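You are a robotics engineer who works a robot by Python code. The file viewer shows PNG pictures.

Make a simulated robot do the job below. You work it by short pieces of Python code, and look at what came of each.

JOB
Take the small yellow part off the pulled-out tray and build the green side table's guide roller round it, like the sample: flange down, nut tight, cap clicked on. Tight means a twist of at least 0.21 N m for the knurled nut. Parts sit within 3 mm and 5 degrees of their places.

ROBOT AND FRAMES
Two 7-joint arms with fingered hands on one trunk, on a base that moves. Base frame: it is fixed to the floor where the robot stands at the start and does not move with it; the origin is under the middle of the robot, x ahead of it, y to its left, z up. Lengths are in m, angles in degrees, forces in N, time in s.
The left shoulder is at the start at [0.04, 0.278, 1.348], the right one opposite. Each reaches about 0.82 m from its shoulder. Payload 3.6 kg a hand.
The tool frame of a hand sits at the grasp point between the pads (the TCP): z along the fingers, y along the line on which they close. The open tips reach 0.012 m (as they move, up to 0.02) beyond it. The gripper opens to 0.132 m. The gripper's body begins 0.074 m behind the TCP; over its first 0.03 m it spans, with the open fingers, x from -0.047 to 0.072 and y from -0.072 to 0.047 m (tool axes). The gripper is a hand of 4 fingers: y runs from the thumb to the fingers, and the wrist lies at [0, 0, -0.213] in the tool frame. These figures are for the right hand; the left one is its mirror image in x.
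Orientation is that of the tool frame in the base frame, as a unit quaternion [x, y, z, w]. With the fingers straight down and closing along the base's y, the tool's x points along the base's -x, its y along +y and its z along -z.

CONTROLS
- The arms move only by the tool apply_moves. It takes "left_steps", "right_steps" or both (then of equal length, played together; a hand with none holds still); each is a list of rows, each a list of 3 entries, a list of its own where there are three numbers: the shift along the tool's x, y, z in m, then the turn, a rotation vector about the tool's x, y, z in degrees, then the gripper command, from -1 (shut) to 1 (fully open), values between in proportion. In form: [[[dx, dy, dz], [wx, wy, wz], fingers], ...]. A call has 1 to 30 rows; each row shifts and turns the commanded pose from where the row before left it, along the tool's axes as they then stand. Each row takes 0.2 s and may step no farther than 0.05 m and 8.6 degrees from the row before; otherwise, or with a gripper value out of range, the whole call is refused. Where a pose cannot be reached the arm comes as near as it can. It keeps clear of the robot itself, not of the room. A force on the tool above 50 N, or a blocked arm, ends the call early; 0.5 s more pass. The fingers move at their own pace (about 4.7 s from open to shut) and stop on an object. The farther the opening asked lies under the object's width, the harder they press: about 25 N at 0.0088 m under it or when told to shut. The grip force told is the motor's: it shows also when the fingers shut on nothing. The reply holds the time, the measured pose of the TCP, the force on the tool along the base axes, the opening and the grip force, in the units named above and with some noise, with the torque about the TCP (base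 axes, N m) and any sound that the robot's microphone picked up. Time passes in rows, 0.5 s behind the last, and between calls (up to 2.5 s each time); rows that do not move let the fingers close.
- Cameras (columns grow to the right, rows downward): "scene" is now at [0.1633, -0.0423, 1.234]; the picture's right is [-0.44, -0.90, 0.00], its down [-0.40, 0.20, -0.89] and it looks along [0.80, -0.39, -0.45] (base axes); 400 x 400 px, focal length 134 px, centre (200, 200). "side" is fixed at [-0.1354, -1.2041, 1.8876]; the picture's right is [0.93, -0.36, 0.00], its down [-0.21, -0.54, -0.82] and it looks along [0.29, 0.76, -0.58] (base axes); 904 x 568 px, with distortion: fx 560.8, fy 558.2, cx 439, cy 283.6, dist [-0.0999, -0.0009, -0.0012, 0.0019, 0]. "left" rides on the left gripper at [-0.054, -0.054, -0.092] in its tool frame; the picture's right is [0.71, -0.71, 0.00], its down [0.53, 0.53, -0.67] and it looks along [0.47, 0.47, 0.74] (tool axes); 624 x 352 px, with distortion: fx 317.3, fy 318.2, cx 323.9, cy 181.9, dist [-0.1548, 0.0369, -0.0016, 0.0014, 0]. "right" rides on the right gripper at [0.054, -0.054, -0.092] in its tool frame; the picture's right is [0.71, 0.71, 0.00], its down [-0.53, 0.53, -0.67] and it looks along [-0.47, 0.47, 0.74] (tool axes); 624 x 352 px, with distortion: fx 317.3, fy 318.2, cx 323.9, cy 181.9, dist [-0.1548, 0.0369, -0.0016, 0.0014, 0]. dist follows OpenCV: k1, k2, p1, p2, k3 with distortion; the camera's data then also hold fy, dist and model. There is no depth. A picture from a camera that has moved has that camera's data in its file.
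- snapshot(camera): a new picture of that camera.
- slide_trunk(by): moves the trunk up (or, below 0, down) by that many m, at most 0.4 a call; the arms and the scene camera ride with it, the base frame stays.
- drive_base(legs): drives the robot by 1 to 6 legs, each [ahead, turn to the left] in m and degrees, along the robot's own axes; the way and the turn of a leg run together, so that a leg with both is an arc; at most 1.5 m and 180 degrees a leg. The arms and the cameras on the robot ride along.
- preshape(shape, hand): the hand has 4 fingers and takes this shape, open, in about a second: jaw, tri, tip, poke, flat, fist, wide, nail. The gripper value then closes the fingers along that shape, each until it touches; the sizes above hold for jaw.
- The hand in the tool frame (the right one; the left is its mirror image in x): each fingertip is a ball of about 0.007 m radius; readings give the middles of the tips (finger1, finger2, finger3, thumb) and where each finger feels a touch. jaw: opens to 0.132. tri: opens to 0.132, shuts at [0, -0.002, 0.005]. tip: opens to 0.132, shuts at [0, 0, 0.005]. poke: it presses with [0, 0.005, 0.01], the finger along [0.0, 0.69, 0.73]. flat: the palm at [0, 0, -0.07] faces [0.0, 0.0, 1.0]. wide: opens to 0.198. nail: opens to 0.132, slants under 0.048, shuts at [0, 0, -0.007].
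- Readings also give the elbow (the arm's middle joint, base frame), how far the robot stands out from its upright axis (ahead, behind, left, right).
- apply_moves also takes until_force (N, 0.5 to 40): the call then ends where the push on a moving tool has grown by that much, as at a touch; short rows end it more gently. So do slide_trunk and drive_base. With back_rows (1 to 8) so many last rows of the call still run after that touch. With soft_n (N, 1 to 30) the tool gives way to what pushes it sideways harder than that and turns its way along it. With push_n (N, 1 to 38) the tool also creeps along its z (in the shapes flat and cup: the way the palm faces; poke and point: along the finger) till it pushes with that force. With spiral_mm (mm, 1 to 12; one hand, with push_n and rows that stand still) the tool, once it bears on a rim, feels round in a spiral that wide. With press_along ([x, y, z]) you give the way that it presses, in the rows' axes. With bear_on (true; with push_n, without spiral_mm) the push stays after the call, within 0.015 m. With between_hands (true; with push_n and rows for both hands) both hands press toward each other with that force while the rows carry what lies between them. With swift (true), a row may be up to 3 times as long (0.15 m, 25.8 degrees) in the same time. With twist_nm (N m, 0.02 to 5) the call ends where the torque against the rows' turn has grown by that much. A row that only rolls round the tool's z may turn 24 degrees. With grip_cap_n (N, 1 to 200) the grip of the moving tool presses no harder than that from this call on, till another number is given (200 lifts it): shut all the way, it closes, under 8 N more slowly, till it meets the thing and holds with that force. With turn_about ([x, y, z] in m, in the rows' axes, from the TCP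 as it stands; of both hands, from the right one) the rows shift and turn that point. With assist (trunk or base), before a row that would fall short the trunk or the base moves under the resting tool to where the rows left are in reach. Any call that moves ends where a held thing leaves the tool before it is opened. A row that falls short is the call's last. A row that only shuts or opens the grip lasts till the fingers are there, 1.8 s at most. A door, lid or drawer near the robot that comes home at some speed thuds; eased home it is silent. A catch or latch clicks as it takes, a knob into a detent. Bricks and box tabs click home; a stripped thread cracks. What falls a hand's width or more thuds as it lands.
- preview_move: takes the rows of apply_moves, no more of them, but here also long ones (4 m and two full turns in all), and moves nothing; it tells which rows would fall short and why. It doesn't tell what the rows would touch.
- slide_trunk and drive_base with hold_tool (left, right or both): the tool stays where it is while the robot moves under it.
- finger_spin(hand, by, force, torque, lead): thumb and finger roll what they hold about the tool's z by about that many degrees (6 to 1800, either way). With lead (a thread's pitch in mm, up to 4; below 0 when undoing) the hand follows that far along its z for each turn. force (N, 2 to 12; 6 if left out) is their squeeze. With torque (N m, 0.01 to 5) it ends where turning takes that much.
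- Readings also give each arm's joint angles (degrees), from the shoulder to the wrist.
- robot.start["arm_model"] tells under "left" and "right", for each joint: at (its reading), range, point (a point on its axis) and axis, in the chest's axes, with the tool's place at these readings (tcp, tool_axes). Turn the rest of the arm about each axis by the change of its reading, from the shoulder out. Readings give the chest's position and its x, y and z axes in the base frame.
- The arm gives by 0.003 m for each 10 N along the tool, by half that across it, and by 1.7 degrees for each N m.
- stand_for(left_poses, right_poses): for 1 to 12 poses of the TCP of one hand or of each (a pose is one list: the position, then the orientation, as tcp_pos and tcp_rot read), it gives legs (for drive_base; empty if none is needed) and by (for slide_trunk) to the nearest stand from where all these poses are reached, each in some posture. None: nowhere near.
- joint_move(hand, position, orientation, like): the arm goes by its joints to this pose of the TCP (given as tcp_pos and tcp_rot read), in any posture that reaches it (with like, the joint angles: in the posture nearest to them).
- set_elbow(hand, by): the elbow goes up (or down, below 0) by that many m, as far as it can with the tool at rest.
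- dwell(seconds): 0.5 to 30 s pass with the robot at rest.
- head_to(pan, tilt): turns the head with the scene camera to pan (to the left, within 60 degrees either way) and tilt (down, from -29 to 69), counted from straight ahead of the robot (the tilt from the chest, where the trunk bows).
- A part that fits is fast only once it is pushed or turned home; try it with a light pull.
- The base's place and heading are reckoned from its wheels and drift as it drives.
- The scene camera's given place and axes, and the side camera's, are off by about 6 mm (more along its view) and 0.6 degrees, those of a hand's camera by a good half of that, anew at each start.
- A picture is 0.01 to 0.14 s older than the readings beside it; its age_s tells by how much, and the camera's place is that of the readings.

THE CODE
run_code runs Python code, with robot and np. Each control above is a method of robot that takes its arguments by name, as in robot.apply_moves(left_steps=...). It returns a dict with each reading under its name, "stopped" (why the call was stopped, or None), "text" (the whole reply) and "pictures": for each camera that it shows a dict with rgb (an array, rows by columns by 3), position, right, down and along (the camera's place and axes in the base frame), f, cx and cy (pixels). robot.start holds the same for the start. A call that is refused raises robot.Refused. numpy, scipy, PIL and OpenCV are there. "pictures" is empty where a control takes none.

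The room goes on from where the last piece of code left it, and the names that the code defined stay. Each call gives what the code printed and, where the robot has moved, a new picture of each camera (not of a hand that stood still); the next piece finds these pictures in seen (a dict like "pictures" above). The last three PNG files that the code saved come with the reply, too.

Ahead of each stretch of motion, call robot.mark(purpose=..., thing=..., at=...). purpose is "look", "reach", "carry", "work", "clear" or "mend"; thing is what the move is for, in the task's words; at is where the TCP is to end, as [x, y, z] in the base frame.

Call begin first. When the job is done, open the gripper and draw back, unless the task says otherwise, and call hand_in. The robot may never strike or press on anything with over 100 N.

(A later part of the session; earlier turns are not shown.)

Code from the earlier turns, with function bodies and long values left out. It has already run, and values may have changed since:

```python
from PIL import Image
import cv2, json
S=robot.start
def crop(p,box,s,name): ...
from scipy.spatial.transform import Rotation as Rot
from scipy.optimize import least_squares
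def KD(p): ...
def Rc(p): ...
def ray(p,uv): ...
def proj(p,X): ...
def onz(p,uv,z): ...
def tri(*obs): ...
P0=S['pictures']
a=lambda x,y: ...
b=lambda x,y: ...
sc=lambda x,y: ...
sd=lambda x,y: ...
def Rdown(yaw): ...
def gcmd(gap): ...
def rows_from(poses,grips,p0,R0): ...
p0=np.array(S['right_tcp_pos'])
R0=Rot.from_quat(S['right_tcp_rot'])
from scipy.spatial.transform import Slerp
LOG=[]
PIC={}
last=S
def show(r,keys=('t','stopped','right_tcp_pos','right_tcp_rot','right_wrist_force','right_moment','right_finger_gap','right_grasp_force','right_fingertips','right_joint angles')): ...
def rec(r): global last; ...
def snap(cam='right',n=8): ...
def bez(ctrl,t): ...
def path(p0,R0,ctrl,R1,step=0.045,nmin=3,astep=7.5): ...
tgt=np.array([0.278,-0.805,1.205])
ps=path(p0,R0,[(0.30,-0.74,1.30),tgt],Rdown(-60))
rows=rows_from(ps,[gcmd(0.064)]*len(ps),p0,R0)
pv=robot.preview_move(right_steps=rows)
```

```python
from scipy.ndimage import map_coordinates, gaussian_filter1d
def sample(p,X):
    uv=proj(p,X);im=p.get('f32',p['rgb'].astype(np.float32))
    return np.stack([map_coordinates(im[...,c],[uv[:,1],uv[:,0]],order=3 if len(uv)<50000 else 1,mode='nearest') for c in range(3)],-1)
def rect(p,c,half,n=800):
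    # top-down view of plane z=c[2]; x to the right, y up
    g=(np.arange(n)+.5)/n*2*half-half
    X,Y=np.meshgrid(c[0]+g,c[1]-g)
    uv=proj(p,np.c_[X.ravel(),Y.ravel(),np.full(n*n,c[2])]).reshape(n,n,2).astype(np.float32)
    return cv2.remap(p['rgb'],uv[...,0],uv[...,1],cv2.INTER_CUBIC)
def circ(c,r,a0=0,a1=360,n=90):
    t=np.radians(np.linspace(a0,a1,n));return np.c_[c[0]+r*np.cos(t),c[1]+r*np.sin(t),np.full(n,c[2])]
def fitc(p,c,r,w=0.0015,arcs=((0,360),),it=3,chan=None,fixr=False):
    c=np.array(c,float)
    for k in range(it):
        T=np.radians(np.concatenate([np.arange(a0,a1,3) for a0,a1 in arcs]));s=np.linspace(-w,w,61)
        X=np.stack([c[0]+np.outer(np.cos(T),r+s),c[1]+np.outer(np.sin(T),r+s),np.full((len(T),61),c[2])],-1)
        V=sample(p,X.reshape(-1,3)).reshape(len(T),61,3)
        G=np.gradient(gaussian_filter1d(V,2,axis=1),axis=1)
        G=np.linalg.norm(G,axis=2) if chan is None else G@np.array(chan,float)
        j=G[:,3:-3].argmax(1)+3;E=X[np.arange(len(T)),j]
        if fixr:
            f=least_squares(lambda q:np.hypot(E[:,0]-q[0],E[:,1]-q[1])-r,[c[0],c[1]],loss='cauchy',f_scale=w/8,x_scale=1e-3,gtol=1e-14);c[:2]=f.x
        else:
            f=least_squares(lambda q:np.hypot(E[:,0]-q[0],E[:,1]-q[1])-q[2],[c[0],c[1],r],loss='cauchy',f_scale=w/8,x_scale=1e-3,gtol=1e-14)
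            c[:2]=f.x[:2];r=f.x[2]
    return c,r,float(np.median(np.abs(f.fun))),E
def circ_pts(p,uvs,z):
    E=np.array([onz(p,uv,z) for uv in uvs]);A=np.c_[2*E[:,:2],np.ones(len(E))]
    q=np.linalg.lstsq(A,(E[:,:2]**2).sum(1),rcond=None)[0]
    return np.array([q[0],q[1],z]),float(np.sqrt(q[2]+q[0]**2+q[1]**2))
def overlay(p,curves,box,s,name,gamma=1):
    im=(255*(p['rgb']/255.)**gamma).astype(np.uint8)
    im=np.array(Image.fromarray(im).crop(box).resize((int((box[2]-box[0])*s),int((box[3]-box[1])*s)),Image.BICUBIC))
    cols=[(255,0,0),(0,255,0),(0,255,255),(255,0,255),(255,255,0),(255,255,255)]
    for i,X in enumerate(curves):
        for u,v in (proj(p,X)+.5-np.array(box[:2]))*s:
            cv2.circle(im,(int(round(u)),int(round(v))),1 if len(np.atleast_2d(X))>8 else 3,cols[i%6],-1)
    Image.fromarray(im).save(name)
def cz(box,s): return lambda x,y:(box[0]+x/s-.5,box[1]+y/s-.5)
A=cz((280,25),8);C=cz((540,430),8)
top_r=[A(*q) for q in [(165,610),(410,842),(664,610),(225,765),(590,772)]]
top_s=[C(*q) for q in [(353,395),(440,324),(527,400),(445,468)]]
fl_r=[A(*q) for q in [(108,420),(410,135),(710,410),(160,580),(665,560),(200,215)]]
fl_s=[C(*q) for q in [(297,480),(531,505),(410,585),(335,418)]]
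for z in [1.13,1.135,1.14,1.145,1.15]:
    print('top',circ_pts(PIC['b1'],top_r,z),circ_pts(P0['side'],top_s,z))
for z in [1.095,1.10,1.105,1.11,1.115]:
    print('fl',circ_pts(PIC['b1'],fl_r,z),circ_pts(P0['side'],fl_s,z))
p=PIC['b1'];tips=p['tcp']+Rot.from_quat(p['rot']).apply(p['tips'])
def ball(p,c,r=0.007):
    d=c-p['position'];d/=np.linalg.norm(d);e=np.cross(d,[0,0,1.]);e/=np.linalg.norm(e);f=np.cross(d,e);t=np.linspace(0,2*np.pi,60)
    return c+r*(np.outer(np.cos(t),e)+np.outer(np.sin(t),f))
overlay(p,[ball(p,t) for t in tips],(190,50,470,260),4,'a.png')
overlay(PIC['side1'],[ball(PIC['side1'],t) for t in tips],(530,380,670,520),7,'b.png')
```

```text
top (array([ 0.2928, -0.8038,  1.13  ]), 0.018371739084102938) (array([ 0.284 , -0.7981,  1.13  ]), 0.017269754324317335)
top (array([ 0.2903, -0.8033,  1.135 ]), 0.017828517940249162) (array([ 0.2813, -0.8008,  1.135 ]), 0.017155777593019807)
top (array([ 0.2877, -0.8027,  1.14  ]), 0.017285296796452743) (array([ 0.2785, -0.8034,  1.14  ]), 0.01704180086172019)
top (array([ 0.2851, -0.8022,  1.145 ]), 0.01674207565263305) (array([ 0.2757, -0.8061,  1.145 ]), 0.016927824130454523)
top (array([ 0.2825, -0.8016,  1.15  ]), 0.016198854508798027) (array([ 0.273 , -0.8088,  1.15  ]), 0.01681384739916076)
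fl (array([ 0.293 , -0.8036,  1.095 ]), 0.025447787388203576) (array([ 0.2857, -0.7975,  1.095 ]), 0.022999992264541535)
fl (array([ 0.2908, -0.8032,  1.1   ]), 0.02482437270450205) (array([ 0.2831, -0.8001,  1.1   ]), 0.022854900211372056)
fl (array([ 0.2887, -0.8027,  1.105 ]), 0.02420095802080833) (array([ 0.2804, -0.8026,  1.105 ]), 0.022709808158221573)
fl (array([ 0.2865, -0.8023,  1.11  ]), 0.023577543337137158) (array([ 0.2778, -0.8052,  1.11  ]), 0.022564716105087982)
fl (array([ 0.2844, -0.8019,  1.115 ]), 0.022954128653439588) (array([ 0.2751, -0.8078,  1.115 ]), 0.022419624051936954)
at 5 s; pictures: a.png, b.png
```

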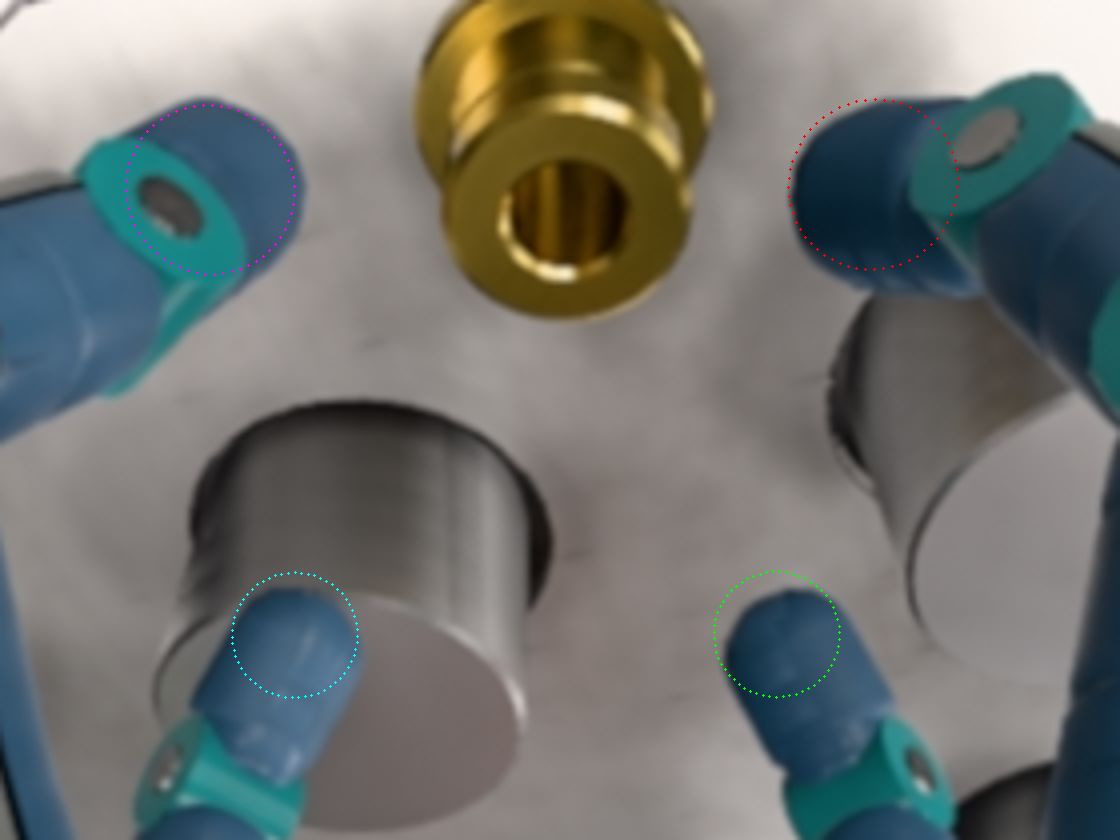

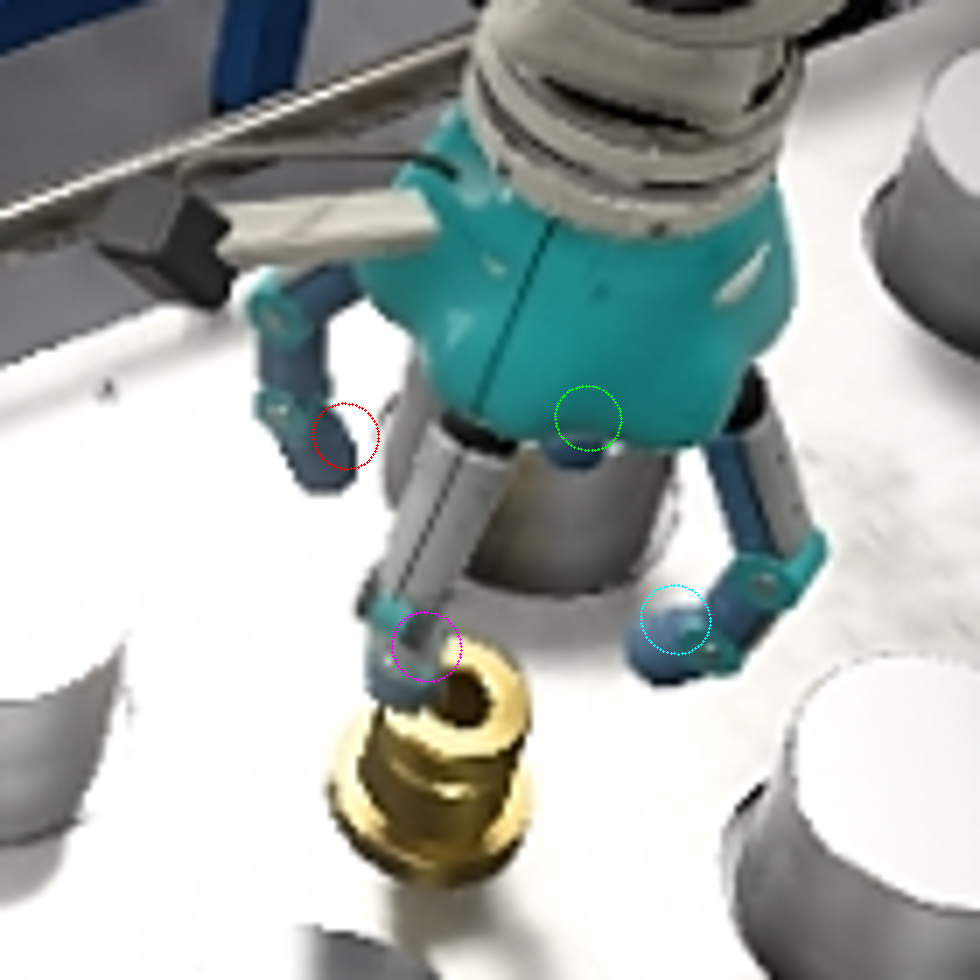

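```python
off=np.array([2.7,-4.0])
for z in [1.135,1.14,1.145,1.15]:
    print('top',circ_pts(PIC['b1'],top_r,z),circ_pts(P0['side'],np.array(top_s)+off,z))
c,r=circ_pts(PIC['b1'],top_r,1.142)
cb=c.copy()
overlay(PIC['b1'],[circ(c,r),circ([c[0],c[1],1.109],0.0235),circ([c[0],c[1],1.103],0.0235),circ(c,0.0075)],(280,25,385,145),8,'a.png')
```

```text
top (array([ 0.2903, -0.8033,  1.135 ]), 0.017828517940249162) (array([ 0.2895, -0.7959,  1.135 ]), 0.017330040708264775)
top (array([ 0.2877, -0.8027,  1.14  ]), 0.017285296796452743) (array([ 0.2866, -0.7987,  1.14  ]), 0.01721490623639647)
top (array([ 0.2851, -0.8022,  1.145 ]), 0.01674207565263305) (array([ 0.2838, -0.8014,  1.145 ]), 0.01709977176451552)
top (array([ 0.2825, -0.8016,  1.15  ]), 0.016198854508798027) (array([ 0.281 , -0.8041,  1.15  ]), 0.016984637292605322)
at 5 s; pictures: a.png
```

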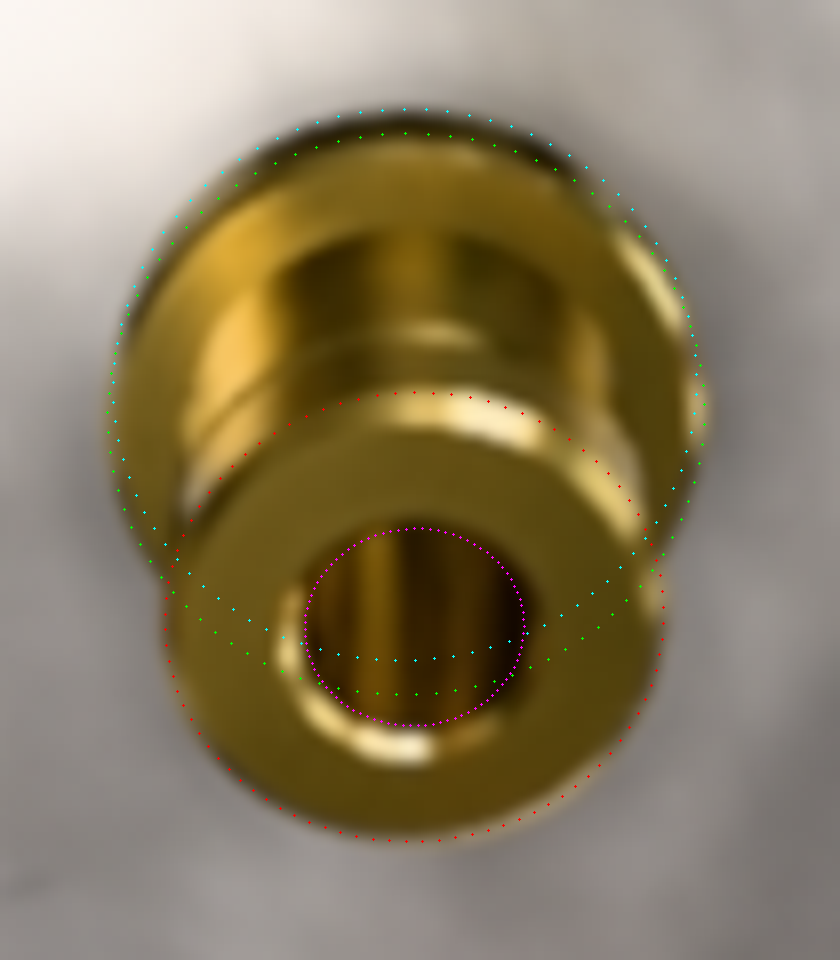

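```python
s42,c42=np.sin(np.radians(42)),np.cos(np.radians(42));h=np.sqrt(.5)
RC0=np.array([[h,h,0],[-c42*h,c42*h,-s42],[-s42*h,s42*h,c42]]).T
TC0=np.array([0.054,-0.054,-0.092])
def tcp_of(p):
    R=Rc(p)@RC0.T;return np.array(p['position'])-R@TC0,Rot.from_matrix(R)
def tilt(R):
    z=R.apply([0,0,1]);y=R.apply([0,1,0]);return np.degrees([z[0],z[1],np.arctan2(-y[0],y[1])])
def here(): return tcp_of(robot.snapshot(camera='right')['pictures']['right'])
for k in ['start','b1']:
    t,R=tcp_of(PIC[k]);print(t,tilt(R),PIC[k]['tcp'])
def go(ctrl,R1,g,step=0.045,nmin=3,hold=0,pose=None,astep=7.5,**kw):
    p,R=here() if pose is None else pose
    ps=path(p,R,ctrl,R if R1 is None else R1,step,nmin,astep);ps+= [ps[-1]]*hold
    gs=g(len(ps)) if callable(g) else [g]*len(ps)
    rows=rows_from(ps,gs,p,R)
    pv=robot.preview_move(right_steps=rows)
    assert 'every row is in reach' in pv['text'],pv['text']
    r=rec(robot.apply_moves(right_steps=rows,**kw));show(r)
    t,R=here();print('rows',len(rows),'cam tcp',t,tilt(R));return r
go([(0.285,-0.802,1.185),(0.285,-0.802,1.139)],Rdown(-60),gcmd(0.05),step=0.02)
PIC['b2']=snap();PIC['side2']=snap('side')
crop(PIC['b2'],(220,80,440,270),5,'a.png');crop(PIC['side2'],(530,420,670,540),7,'c.png')
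```

```text
[ 0.4109 -0.0885  1.3096] [-0.0336 -0.002  -0.1314] [ 0.4094 -0.0878  1.3083]
[ 0.2791 -0.8048  1.2068] [ -0.1781   0.1655 -59.9862] [ 0.2791 -0.8046  1.2065]
t: 6.7
right_tcp_pos: [0.284, -0.8016, 1.1375]
right_tcp_rot: [0.5, 0.866, 0.001, 0.003]
right_wrist_force: [-0.1, -0.3, -0.2]
right_moment: [-0.01, 0.02, -0.04]
right_finger_gap: 0.0496
right_grasp_force: 0.1
right_shape: jaw
right_fingertips: [[0.0313, -0.0003, 0.0045], [0.0002, 0.0318, 0.0053], [-0.0312, 0.0004, 0.0043], [-0.0002, -0.0321, 0.0051]]
right_joint angles: [69.1, 99.1, -103.2, 44.8, 126.7, -76.4, -76.5]
right_elbow: [0.103, -0.5807, 1.4018]
right joints allow a turn about the tool's z of: [250.0, -90.0]
trunk travel left (down, up): [-0.607, 0.069]
robot x, y, heading: [0.0018, 0.0003, -0.1]
stands out: [0.457, 0.253, 0.569, 0.861]
chest position: [0.0017, -0.0005, 1.3304]
rows 6 cam tcp [ 0.2833 -0.802   1.1383] [  0.174   -0.0589 -60.0041]
at 7 s; pictures: scene, right, side, a.png, c.png
```

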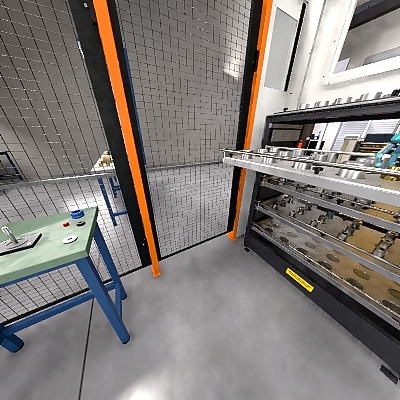

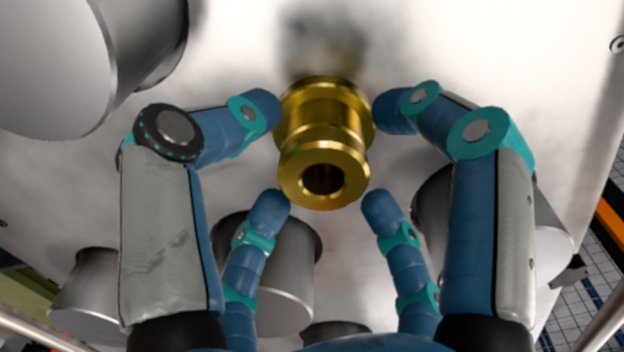

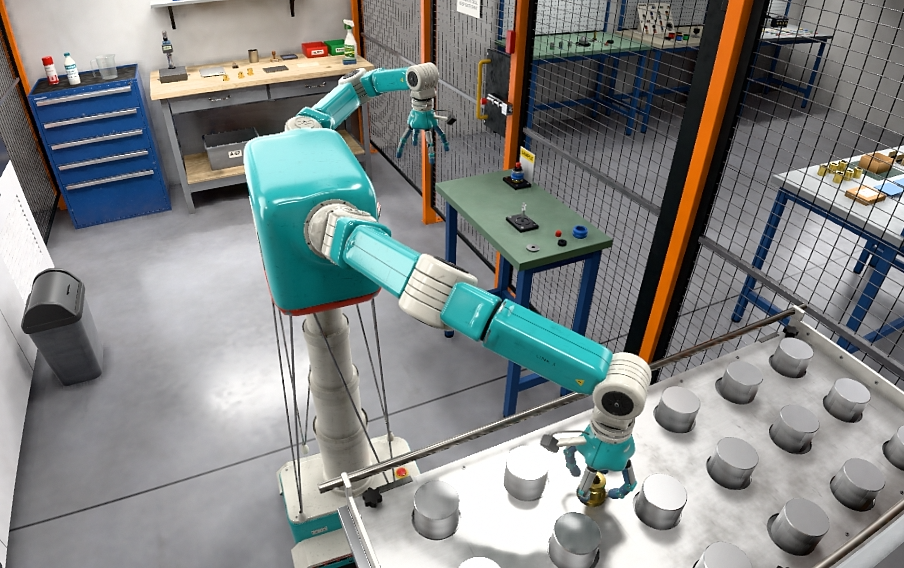

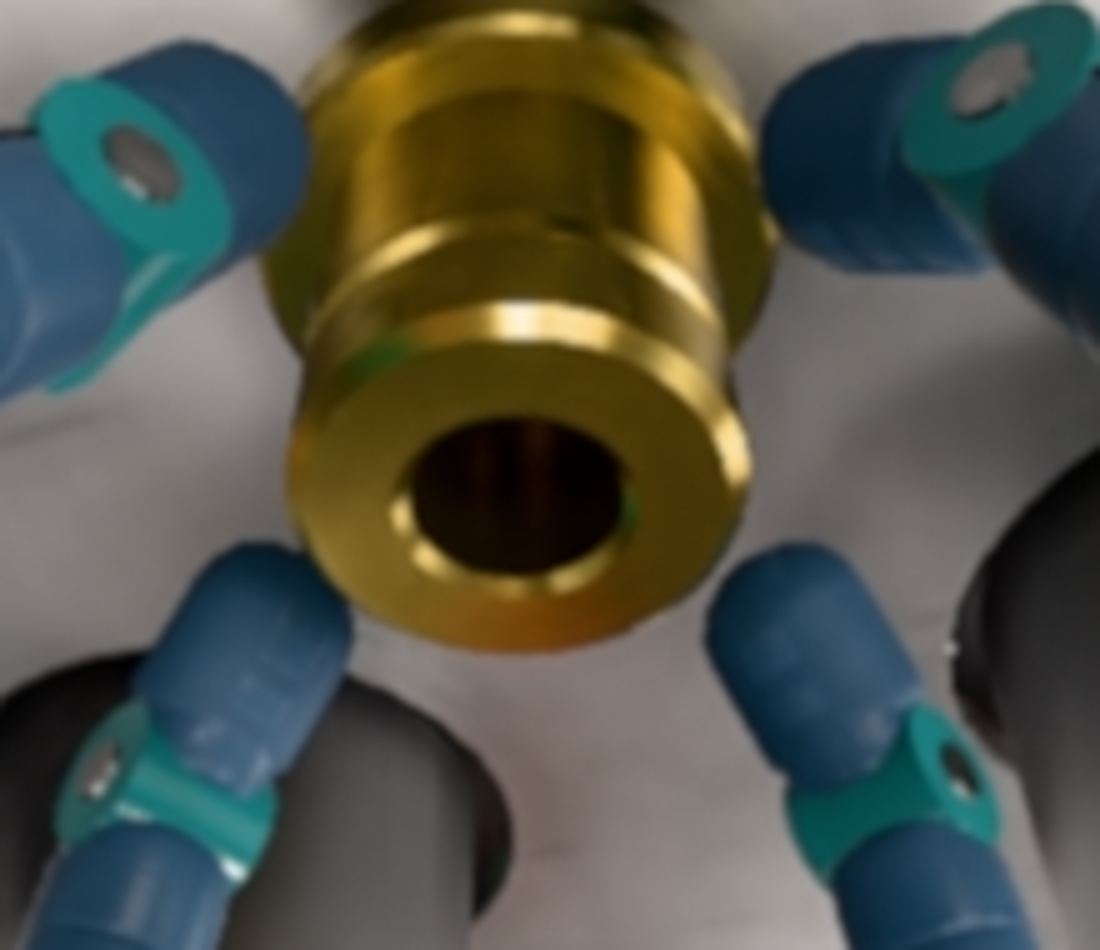

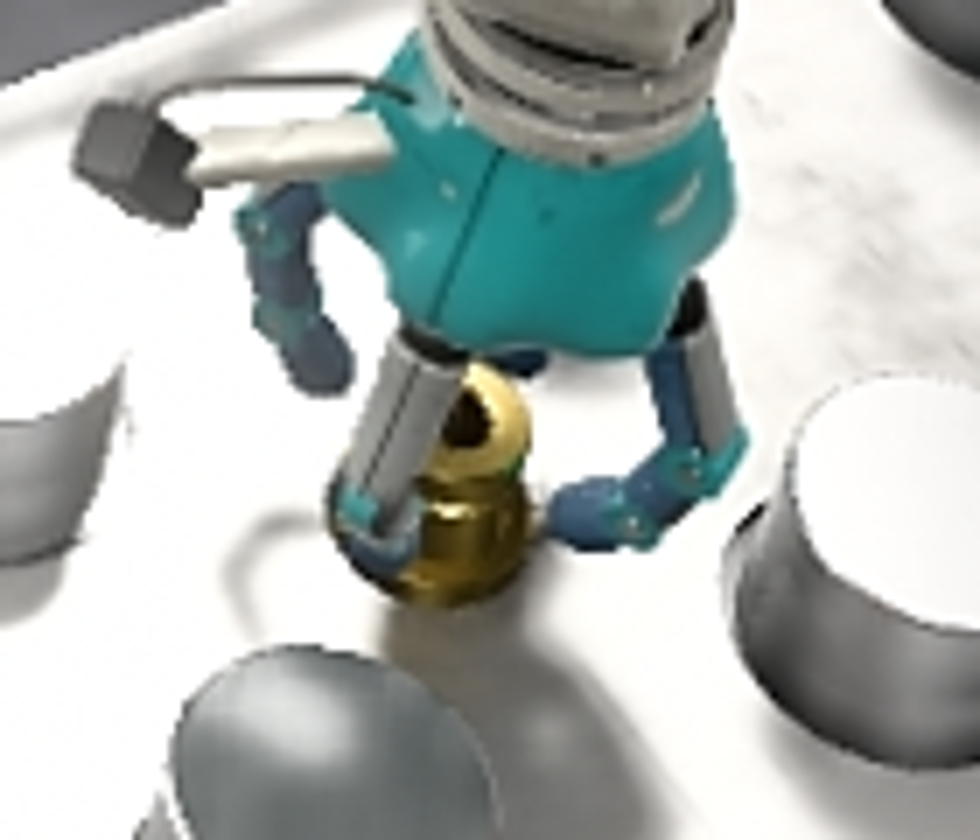

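```python
B=cz((220,80),5)
top_r2=[B(*q) for q in [(286,470),(520,655),(752,465),(520,298),(665,605)]]
for z in [1.14,1.143,1.146,1.149]:
    print('top',circ_pts(PIC['b1'],top_r,z),circ_pts(PIC['b2'],top_r2,z))
def local(p,tc=None,rc=None):
    # picture with the camera placed in a hand-fixed frame: TCP at origin, z up, yaw 0
    q=dict(p);M=Rdown(0).as_matrix();q['position']=M@(TC0 if tc is None else tc)
    q['right'],q['down'],q['along']=(M@(RC0 if rc is None else rc)).T;return q
q=local(PIC['b2'])
for z in [0.004,0.006,0.008,0.01]:print(circ_pts(q,top_r2,z))
tp=lambda r:np.array([[-r,0,-.005],[0,r,-.005],[r,0,-.005],[0,-r,-.005]])
overlay(q,[ball(q,t,0.0068) for t in tp(0.0316)],(220,80,440,270),5,'a.png')
```

```text
top (array([ 0.2877, -0.8027,  1.14  ]), 0.017285296796452743) (array([ 0.2861, -0.8031,  1.14  ]), 0.01764034615470819)
top (array([ 0.2861, -0.8024,  1.143 ]), 0.016959364110157447) (array([ 0.2836, -0.8024,  1.143 ]), 0.017052987237222452)
top (array([ 0.2846, -0.8021,  1.146 ]), 0.016633431423871994) (array([ 0.281 , -0.8017,  1.146 ]), 0.01646562831978035)
top (array([ 0.283 , -0.8017,  1.149 ]), 0.016307498737586756) (array([ 0.2784, -0.801 ,  1.149 ]), 0.015878269402239898)
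(array([0.0009, 0.0004, 0.004 ]), 0.01715619530258786)
(array([-0.0003, -0.0009,  0.006 ]), 0.01676628177298358)
(array([-0.0016, -0.0021,  0.008 ]), 0.01637636824337931)
(array([-0.0028, -0.0033,  0.01  ]), 0.015986454713775043)
at 7 s; pictures: a.png
```

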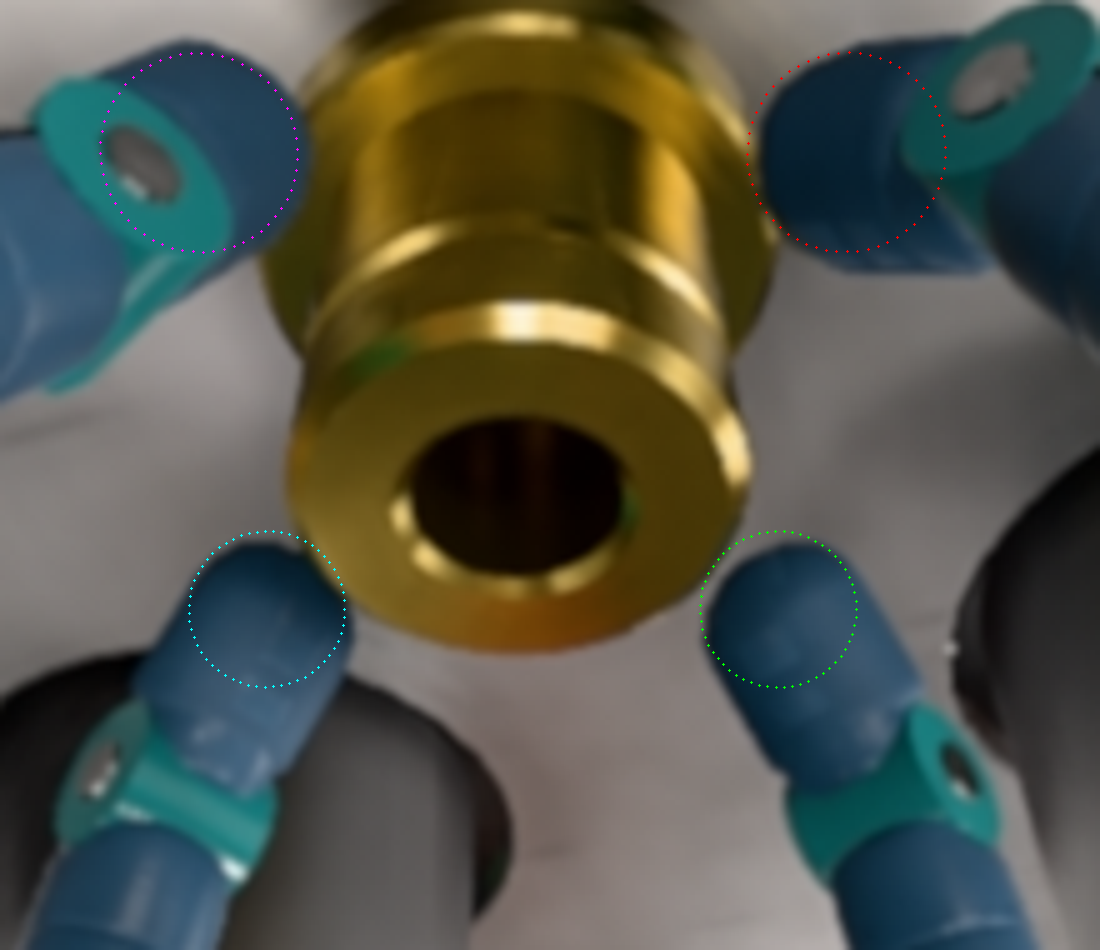

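```python
Z=[0,0,0]
r=rec(robot.apply_moves(right_steps=[[[-0.001,0,0.001],Z,-1],[Z,Z,-1],[Z,Z,-1],[Z,Z,-1],[Z,Z,-1]],grip_cap_n=20));show(r)
PIC['b3']=snap();crop(PIC['b3'],(220,70,440,260),5,'a.png');print(here()[0])
```

```text
t: 8.2
right_tcp_pos: [0.2837, -0.8035, 1.1369]
right_tcp_rot: [0.5, 0.866, 0.0, 0.002]
right_wrist_force: [-0.5, -0.9, 0.6]
right_mean force: [-0.51, -0.09, 0.06]
right_moment: [-0.04, 0.02, -0.01]
right_finger_gap: 0.0295
right_grasp_force: 14.1
right_shape: jaw
right_fingertips: [[0.021, -0.0002, 0.0047], [-0.0002, 0.0204, 0.0057], [-0.0204, 0.0003, 0.0051], [0.0005, -0.0213, 0.0047]]
right_touch: [[0.0182, -0.0007, 0.004], [0.0006, 0.0159, 0.0056], [-0.016, 0.0004, 0.0045], [0.0001, -0.0173, 0.0045]]
right_joint angles: [68.7, 98.7, -103.2, 44.2, 127.1, -76.3, -76.9]
right_elbow: [0.1055, -0.5808, 1.4055]
right joints allow a turn about the tool's z of: [250.0, -90.0]
trunk travel left (down, up): [-0.607, 0.069]
robot x, y, heading: [0.0018, 0.0003, -0.1]
stands out: [0.457, 0.254, 0.568, 0.855]
chest position: [0.0017, -0.0007, 1.3303]
[ 0.283  -0.8023  1.1383]
at 8 s; pictures: scene, right, side, a.png
```

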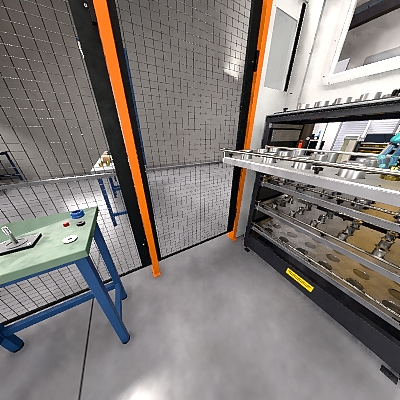

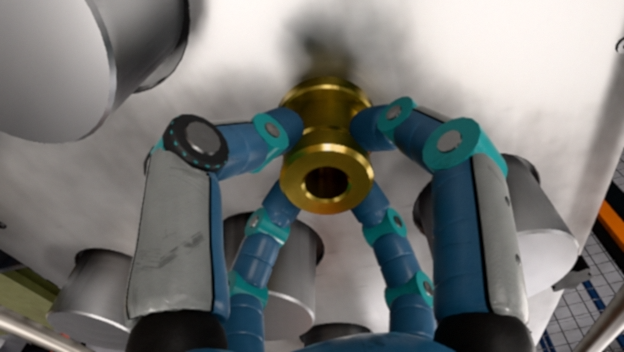

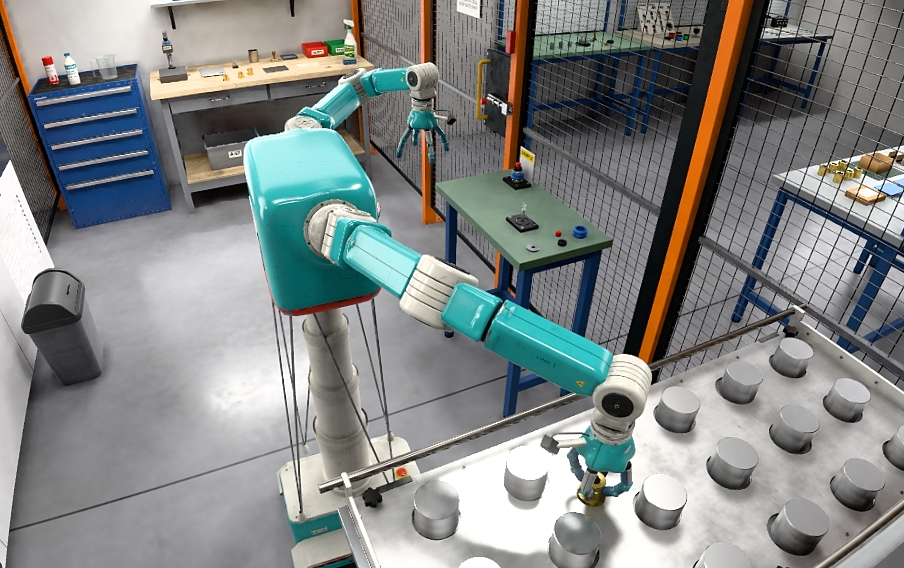

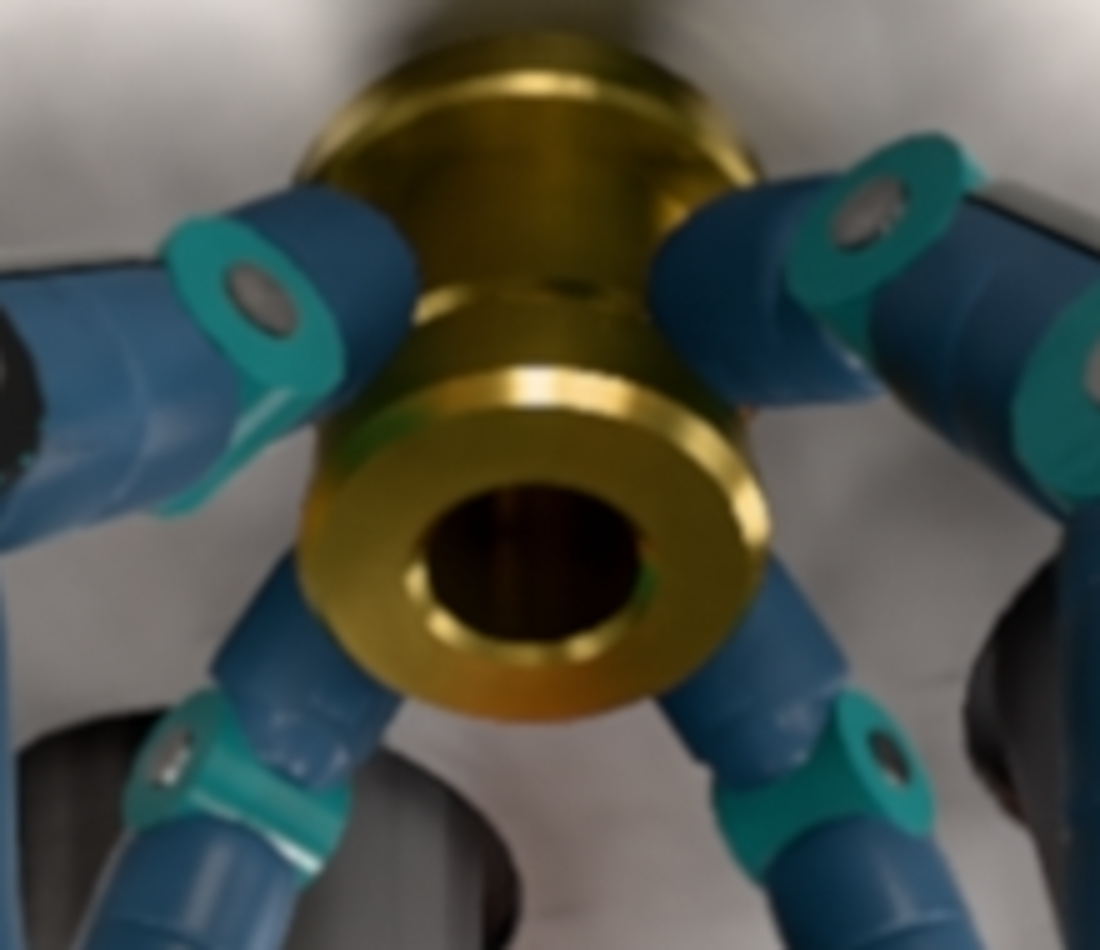

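```python
E0={}
for n,pa,pb in [('corner',(416,685),(447,72)),('corner2',(976,538),(46,424)),('washer',(499,583),(418,250)),('nut',(674,548),(258,350)),('cap',(650,492),(318,420)),('roller',(781,470),(194,475)),('studtop',(444,318),(587,557)),('studbase',(437,425),(585,445))]:
    X,e=tri((P0['side'],np.array(a(*pa))+off),(P0['right'],b(*pb)));E0[n]=X;print(n,X,e)
for uv in [(435,60),(470,52),(388,5)]:
    print(uv,[onz(P0['left'],uv,z)[:2] for z in (0.1,0.15,0.2,0.25)])
def virt(t,yaw):
    q=dict(PIC['b3']);M=Rdown(yaw).as_matrix();q['position']=np.array(t)+M@TC0;q['right'],q['down'],q['along']=(M@RC0).T;return q
th=68;Rr=0.29;bx,by=Rr*np.sin(np.radians(th)),Rr*(1-np.cos(np.radians(th)));Rb=Rot.from_euler('z',th,degrees=True)
for c in [(0.25,-0.48,1.2),(0.3,-0.48,1.2),(0.3,-0.52,1.22),(0.4,-0.3,1.15),(0.42,-0.28,1.13),(0.35,-0.33,1.15),(0.45,-0.27,1.12)]:
    t=Rb.apply(c)+[bx,by,0];q=virt(t,th-60);print(c,t,{k:proj(q,v)[0].round().tolist() for k,v in E0.items() if 'corner' not in k})
```

```text
corner [0.6926 0.1761 0.8607] [0.0001, 0.0001]
corner2 [1.101  0.223  0.8324] [0.0144, 0.0144]
washer [0.7774 0.2381 0.8736] [0.0014, 0.0014]
nut [0.8892 0.2294 0.8777] [0.0023, 0.0023]
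cap [0.9077 0.2874 0.8814] [0.0019, 0.0019]
roller [0.982  0.2619 0.8947] [0.0025, 0.0025]
studtop [0.8143 0.3931 0.9636] [0.0037, 0.0037]
studbase [0.8244 0.4076 0.8809] [0.0042, 0.0042]
(435, 60) [array([-0.2201,  0.2049]), array([-0.1943,  0.2047]), array([-0.1686,  0.2045]), array([-0.1428,  0.2043])]
(470, 52) [array([-0.2908,  0.0767]), array([-0.2622,  0.0815]), array([-0.2337,  0.0864]), array([-0.2051,  0.0913])]
(388, 5) [array([0.0806, 0.2143]), array([0.0944, 0.2137]), array([0.1083, 0.2131]), array([0.1221, 0.2125])]
(0.25, -0.48, 1.2) [0.8076 0.2333 1.2   ] {'washer': [347.0, -17.0], 'nut': [271.0, 35.0], 'cap': [289.0, 78.0], 'roller': [236.0, 100.0], 'studtop': [398.0, 128.0], 'studbase': [387.0, 108.0]}
(0.3, -0.48, 1.2) [0.8263 0.2797 1.2   ] {'washer': [337.0, -63.0], 'nut': [257.0, -4.0], 'cap': [277.0, 43.0], 'roller': [221.0, 67.0], 'studtop': [393.0, 92.0], 'studbase': [381.0, 77.0]}
(0.3, -0.52, 1.22) [0.8634 0.2647 1.22  ] {'washer': [370.0, -73.0], 'nut': [290.0, -17.0], 'cap': [307.0, 30.0], 'roller': [251.0, 53.0], 'studtop': [424.0, 77.0], 'studbase': [407.0, 64.0]}
(0.4, -0.3, 1.15) [0.6969 0.4399 1.15  ] {'washer': [125.0, -113.0], 'nut': [62.0, -31.0], 'cap': [98.0, 24.0], 'roller': [46.0, 53.0], 'studtop': [192.0, 68.0], 'studbase': [220.0, 55.0]}
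(0.42, -0.28, 1.13) [0.6858 0.4659 1.13  ] {'washer': [76.0, -141.0], 'nut': [16.0, -45.0], 'cap': [63.0, 18.0], 'roller': [9.0, 48.0], 'studtop': [155.0, 63.0], 'studbase': [191.0, 50.0]}
(0.35, -0.33, 1.15) [0.706  0.3823 1.15  ] {'washer': [179.0, -65.0], 'nut': [111.0, 6.0], 'cap': [141.0, 55.0], 'roller': [90.0, 82.0], 'studtop': [243.0, 106.0], 'studbase': [259.0, 86.0]}
(0.45, -0.27, 1.12) [0.6878 0.4975 1.12  ] {'washer': [3.0, -222.0], 'nut': [-44.0, -90.0], 'cap': [29.0, -6.0], 'roller': [-33.0, 25.0], 'studtop': [121.0, 38.0], 'studbase': [167.0, 30.0]}
at 8 s; pictures: none, as the robot has not moved
```

```python
t,R=here()
ctrl=[t+[0,0,0.11],t+[0,0.0,0.16],(0.32,-0.55,1.29),(0.36,-0.30,1.18)]
print(np.array([q for q,_ in path(t,R,ctrl,Rdown(-60),0.04)]))
robot.mark(purpose='carry',thing='small yellow part',at=[0.82,0.40,0.92])
go(ctrl,Rdown(-60),-1,step=0.04)
PIC['b4']=snap();PIC['side4']=snap('side');crop(PIC['b4'],(220,70,440,260),5,'a.png')
```

```text
[[ 0.283  -0.8023  1.1439]
 [ 0.2831 -0.8021  1.1606]
 [ 0.2833 -0.8003  1.1885]
 [ 0.2851 -0.7886  1.2255]
 [ 0.2893 -0.7603  1.2515]
 [ 0.2947 -0.7237  1.2638]
 [ 0.3005 -0.6853  1.2682]
 [ 0.3063 -0.6466  1.2682]
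 [ 0.3121 -0.608   1.2652]
 [ 0.318  -0.5696  1.2601]
 [ 0.3238 -0.5315  1.2533]
 [ 0.3296 -0.4937  1.245 ]
 [ 0.3354 -0.4562  1.2354]
 [ 0.3412 -0.4191  1.2245]
 [ 0.3469 -0.3824  1.2123]
 [ 0.3527 -0.346   1.199 ]
 [ 0.3568 -0.3203  1.1887]
 [ 0.3592 -0.3051  1.1822]
 [ 0.36   -0.3     1.18  ]]
t: 12.6
right_tcp_pos: [0.3601, -0.3006, 1.1815]
right_tcp_rot: [0.5, 0.866, 0.0, 0.002]
right_wrist_force: [0.6, -1.1, -3.6]
right_moment: [0.01, -0.01, 0.0]
right_finger_gap: 0.0294
right_grasp_force: 19.9
right_shape: jaw
right_fingertips: [[0.021, -0.0002, 0.0047], [0.0, 0.0203, 0.0028], [-0.0204, 0.0003, 0.0051], [0.0005, -0.0213, 0.0047]]
right_touch: [[0.0178, 0.0005, 0.0048], [0.0005, 0.0161, 0.0043], [-0.0165, 0.0, 0.0055], [0.0, -0.0169, 0.0058]]
right_joint angles: [96.4, 83.1, -90.3, 126.7, 103.5, -77.8, 30.3]
right_elbow: [0.1913, -0.5318, 1.4494]
right joints allow a turn about the tool's z of: [140.0, -200.0]
trunk travel left (down, up): [-0.607, 0.069]
robot x, y, heading: [0.0018, 0.0003, -0.1]
stands out: [0.457, 0.257, 0.569, 0.605]
chest position: [0.002, -0.0006, 1.3305]
rows 19 cam tcp [ 0.3594 -0.3008  1.1809] [  0.103   -0.1503 -59.8496]
at 13 s; pictures: scene, right, side, a.png
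```

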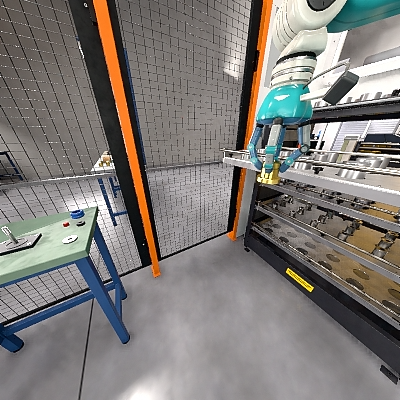

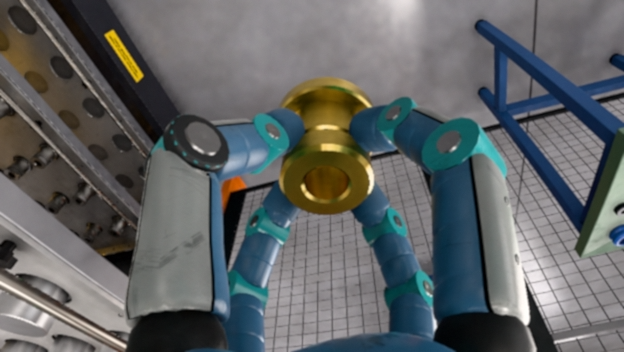

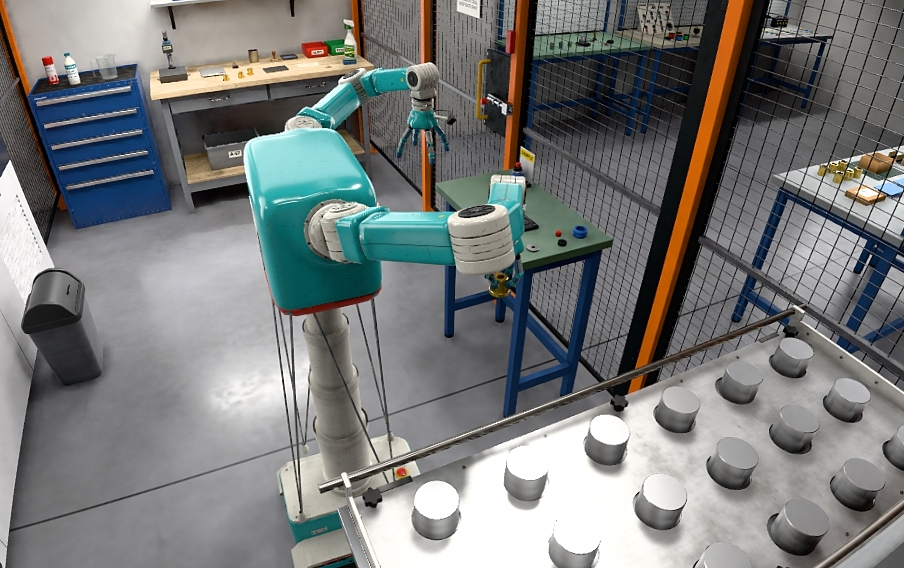

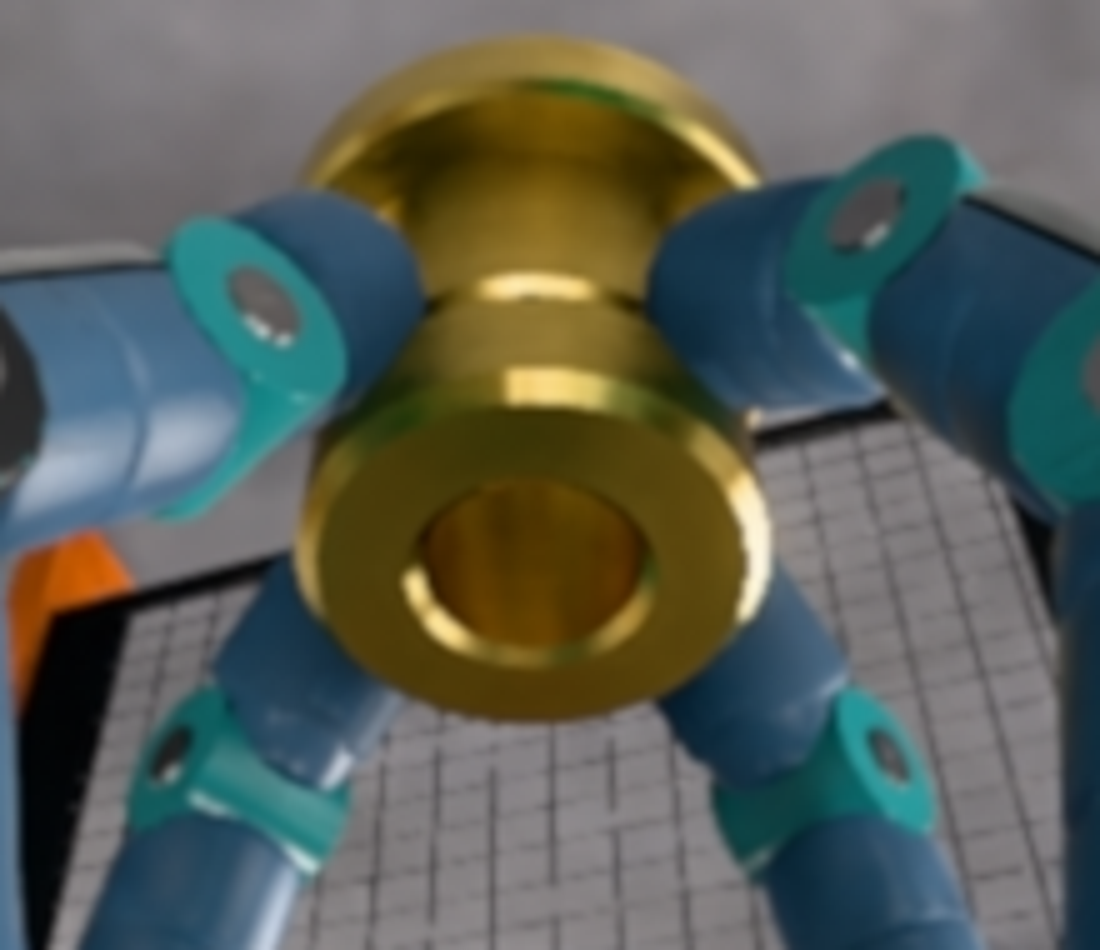

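```python
r=rec(robot.drive_base(legs=[[0.355,68]]));show(r)
PIC['t1']=snap(n=16);PIC['side5']=snap('side');PIC['scene5']=snap('scene')
t,R=here();print(t,tilt(R))
crop(PIC['t1'],(40,0,300,150),5,'a.png')
```

```text
t: 16.6
right_tcp_pos: [0.735, 0.3895, 1.1811]
right_tcp_rot: [-0.061, 0.998, 0.001, 0.002]
right_wrist_force: [0.3, 0.1, -2.9]
right_moment: [-0.01, 0.02, -0.01]
right_finger_gap: 0.0297
right_grasp_force: 20.1
right_shape: jaw
right_fingertips: [[0.021, -0.0002, 0.0047], [0.0, 0.0203, 0.0053], [-0.0192, 0.0002, 0.0036], [0.0005, -0.0213, 0.0047]]
right_touch: [[0.0189, 0.0001, 0.0048], [0.0001, 0.0163, 0.0043], [-0.0157, 0.001, 0.0037], [-0.0002, -0.0165, 0.005]]
right_joint angles: [96.5, 83.0, -90.2, 126.8, 103.5, -77.8, 30.5]
right_elbow: [0.8822, 0.1448, 1.4496]
trunk travel left (down, up): [-0.607, 0.069]
robot x, y, heading: [0.3171, 0.1754, 66.9]
stands out: [0.458, 0.26, 0.569, 0.605]
chest position: [0.3187, 0.1765, 1.3287]
cut short: leg 1
[0.734  0.3886 1.1805] [0.1793 0.0689 6.9876]
at 17 s; pictures: scene, right, left, side, a.png
```

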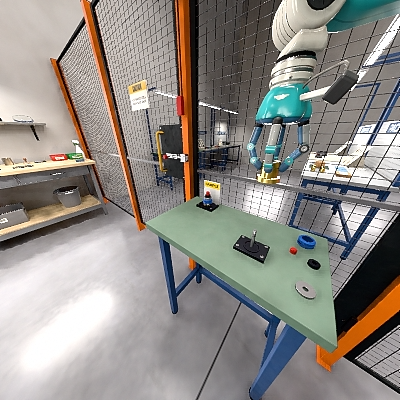

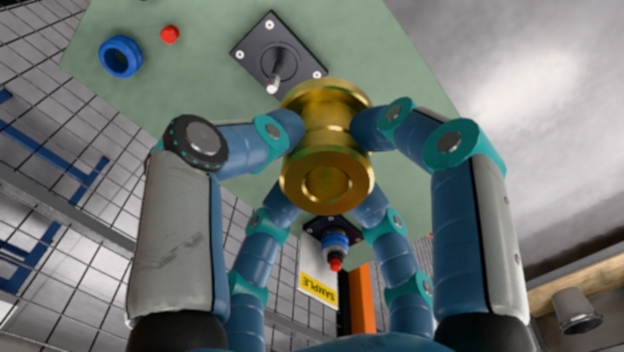

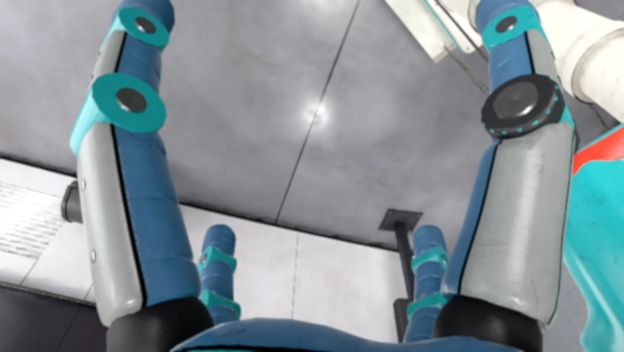

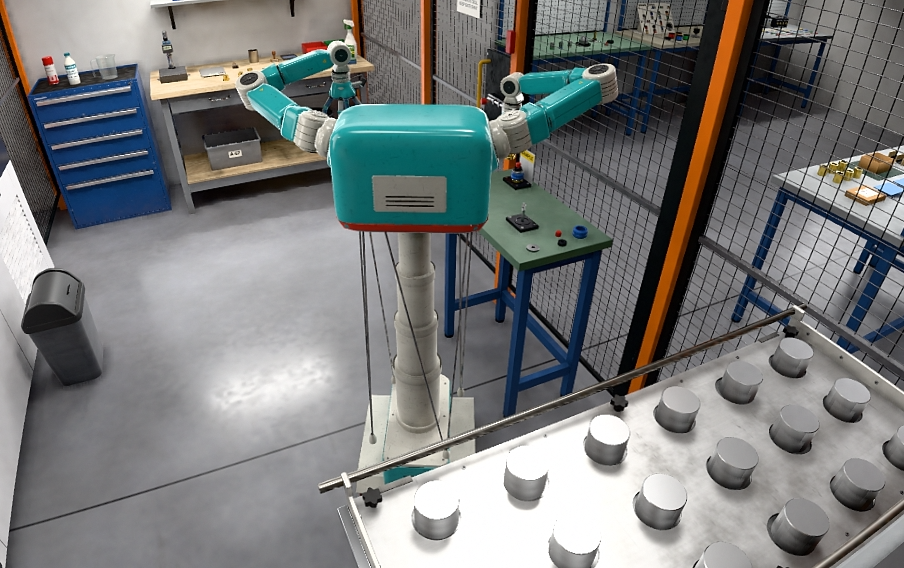

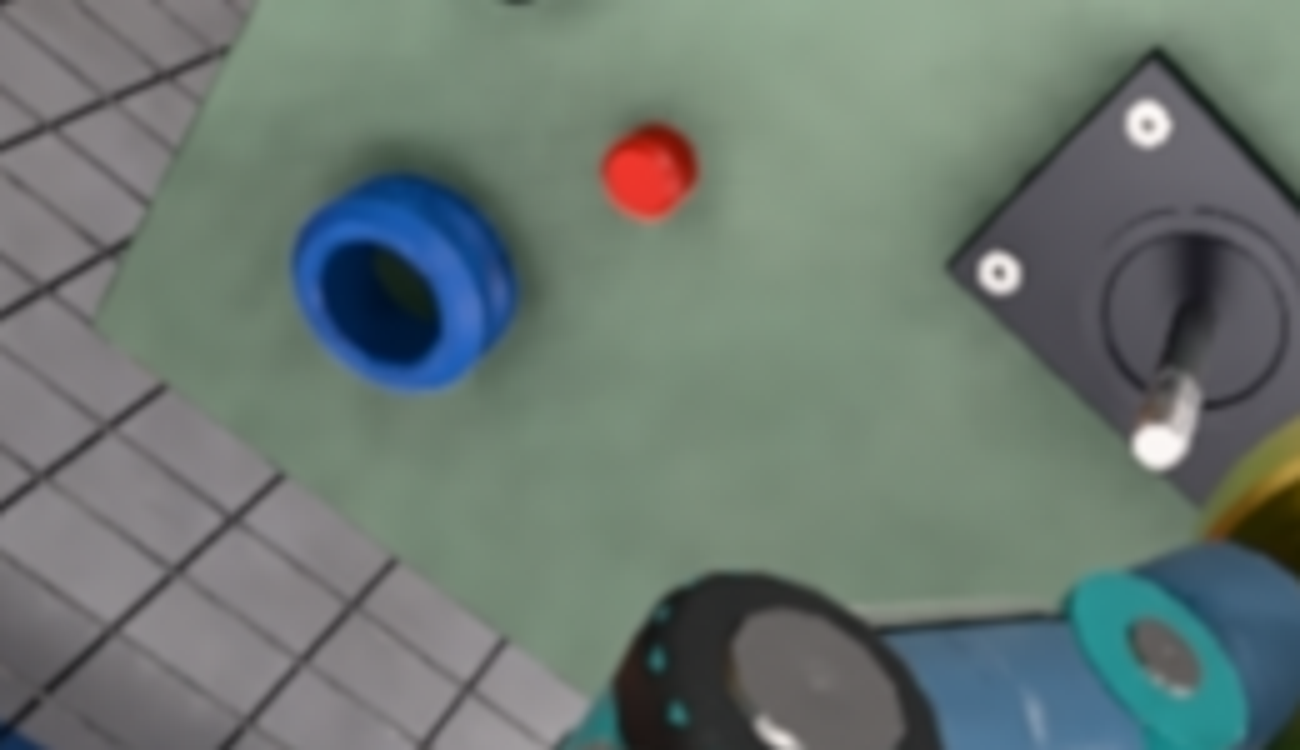

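```python
print(r['stopped'],{k:v for k,v in r.items() if 'cut' in k or 'sound' in k})
crop(PIC['t1'],(220,0,340,110),9,'a.png')
im=Image.fromarray((255*(PIC['t1']['rgb']/255.)**0.7).astype(np.uint8)).crop((295,205,375,285)).rotate(180).resize((960,960),Image.BICUBIC);im.save('b.png')
crop(PIC['scene5'],(185,170,345,320),7,'c.png')
```

```text
None {'cut short': 'leg 1'}
at 17 s; pictures: a.png, b.png, c.png
```

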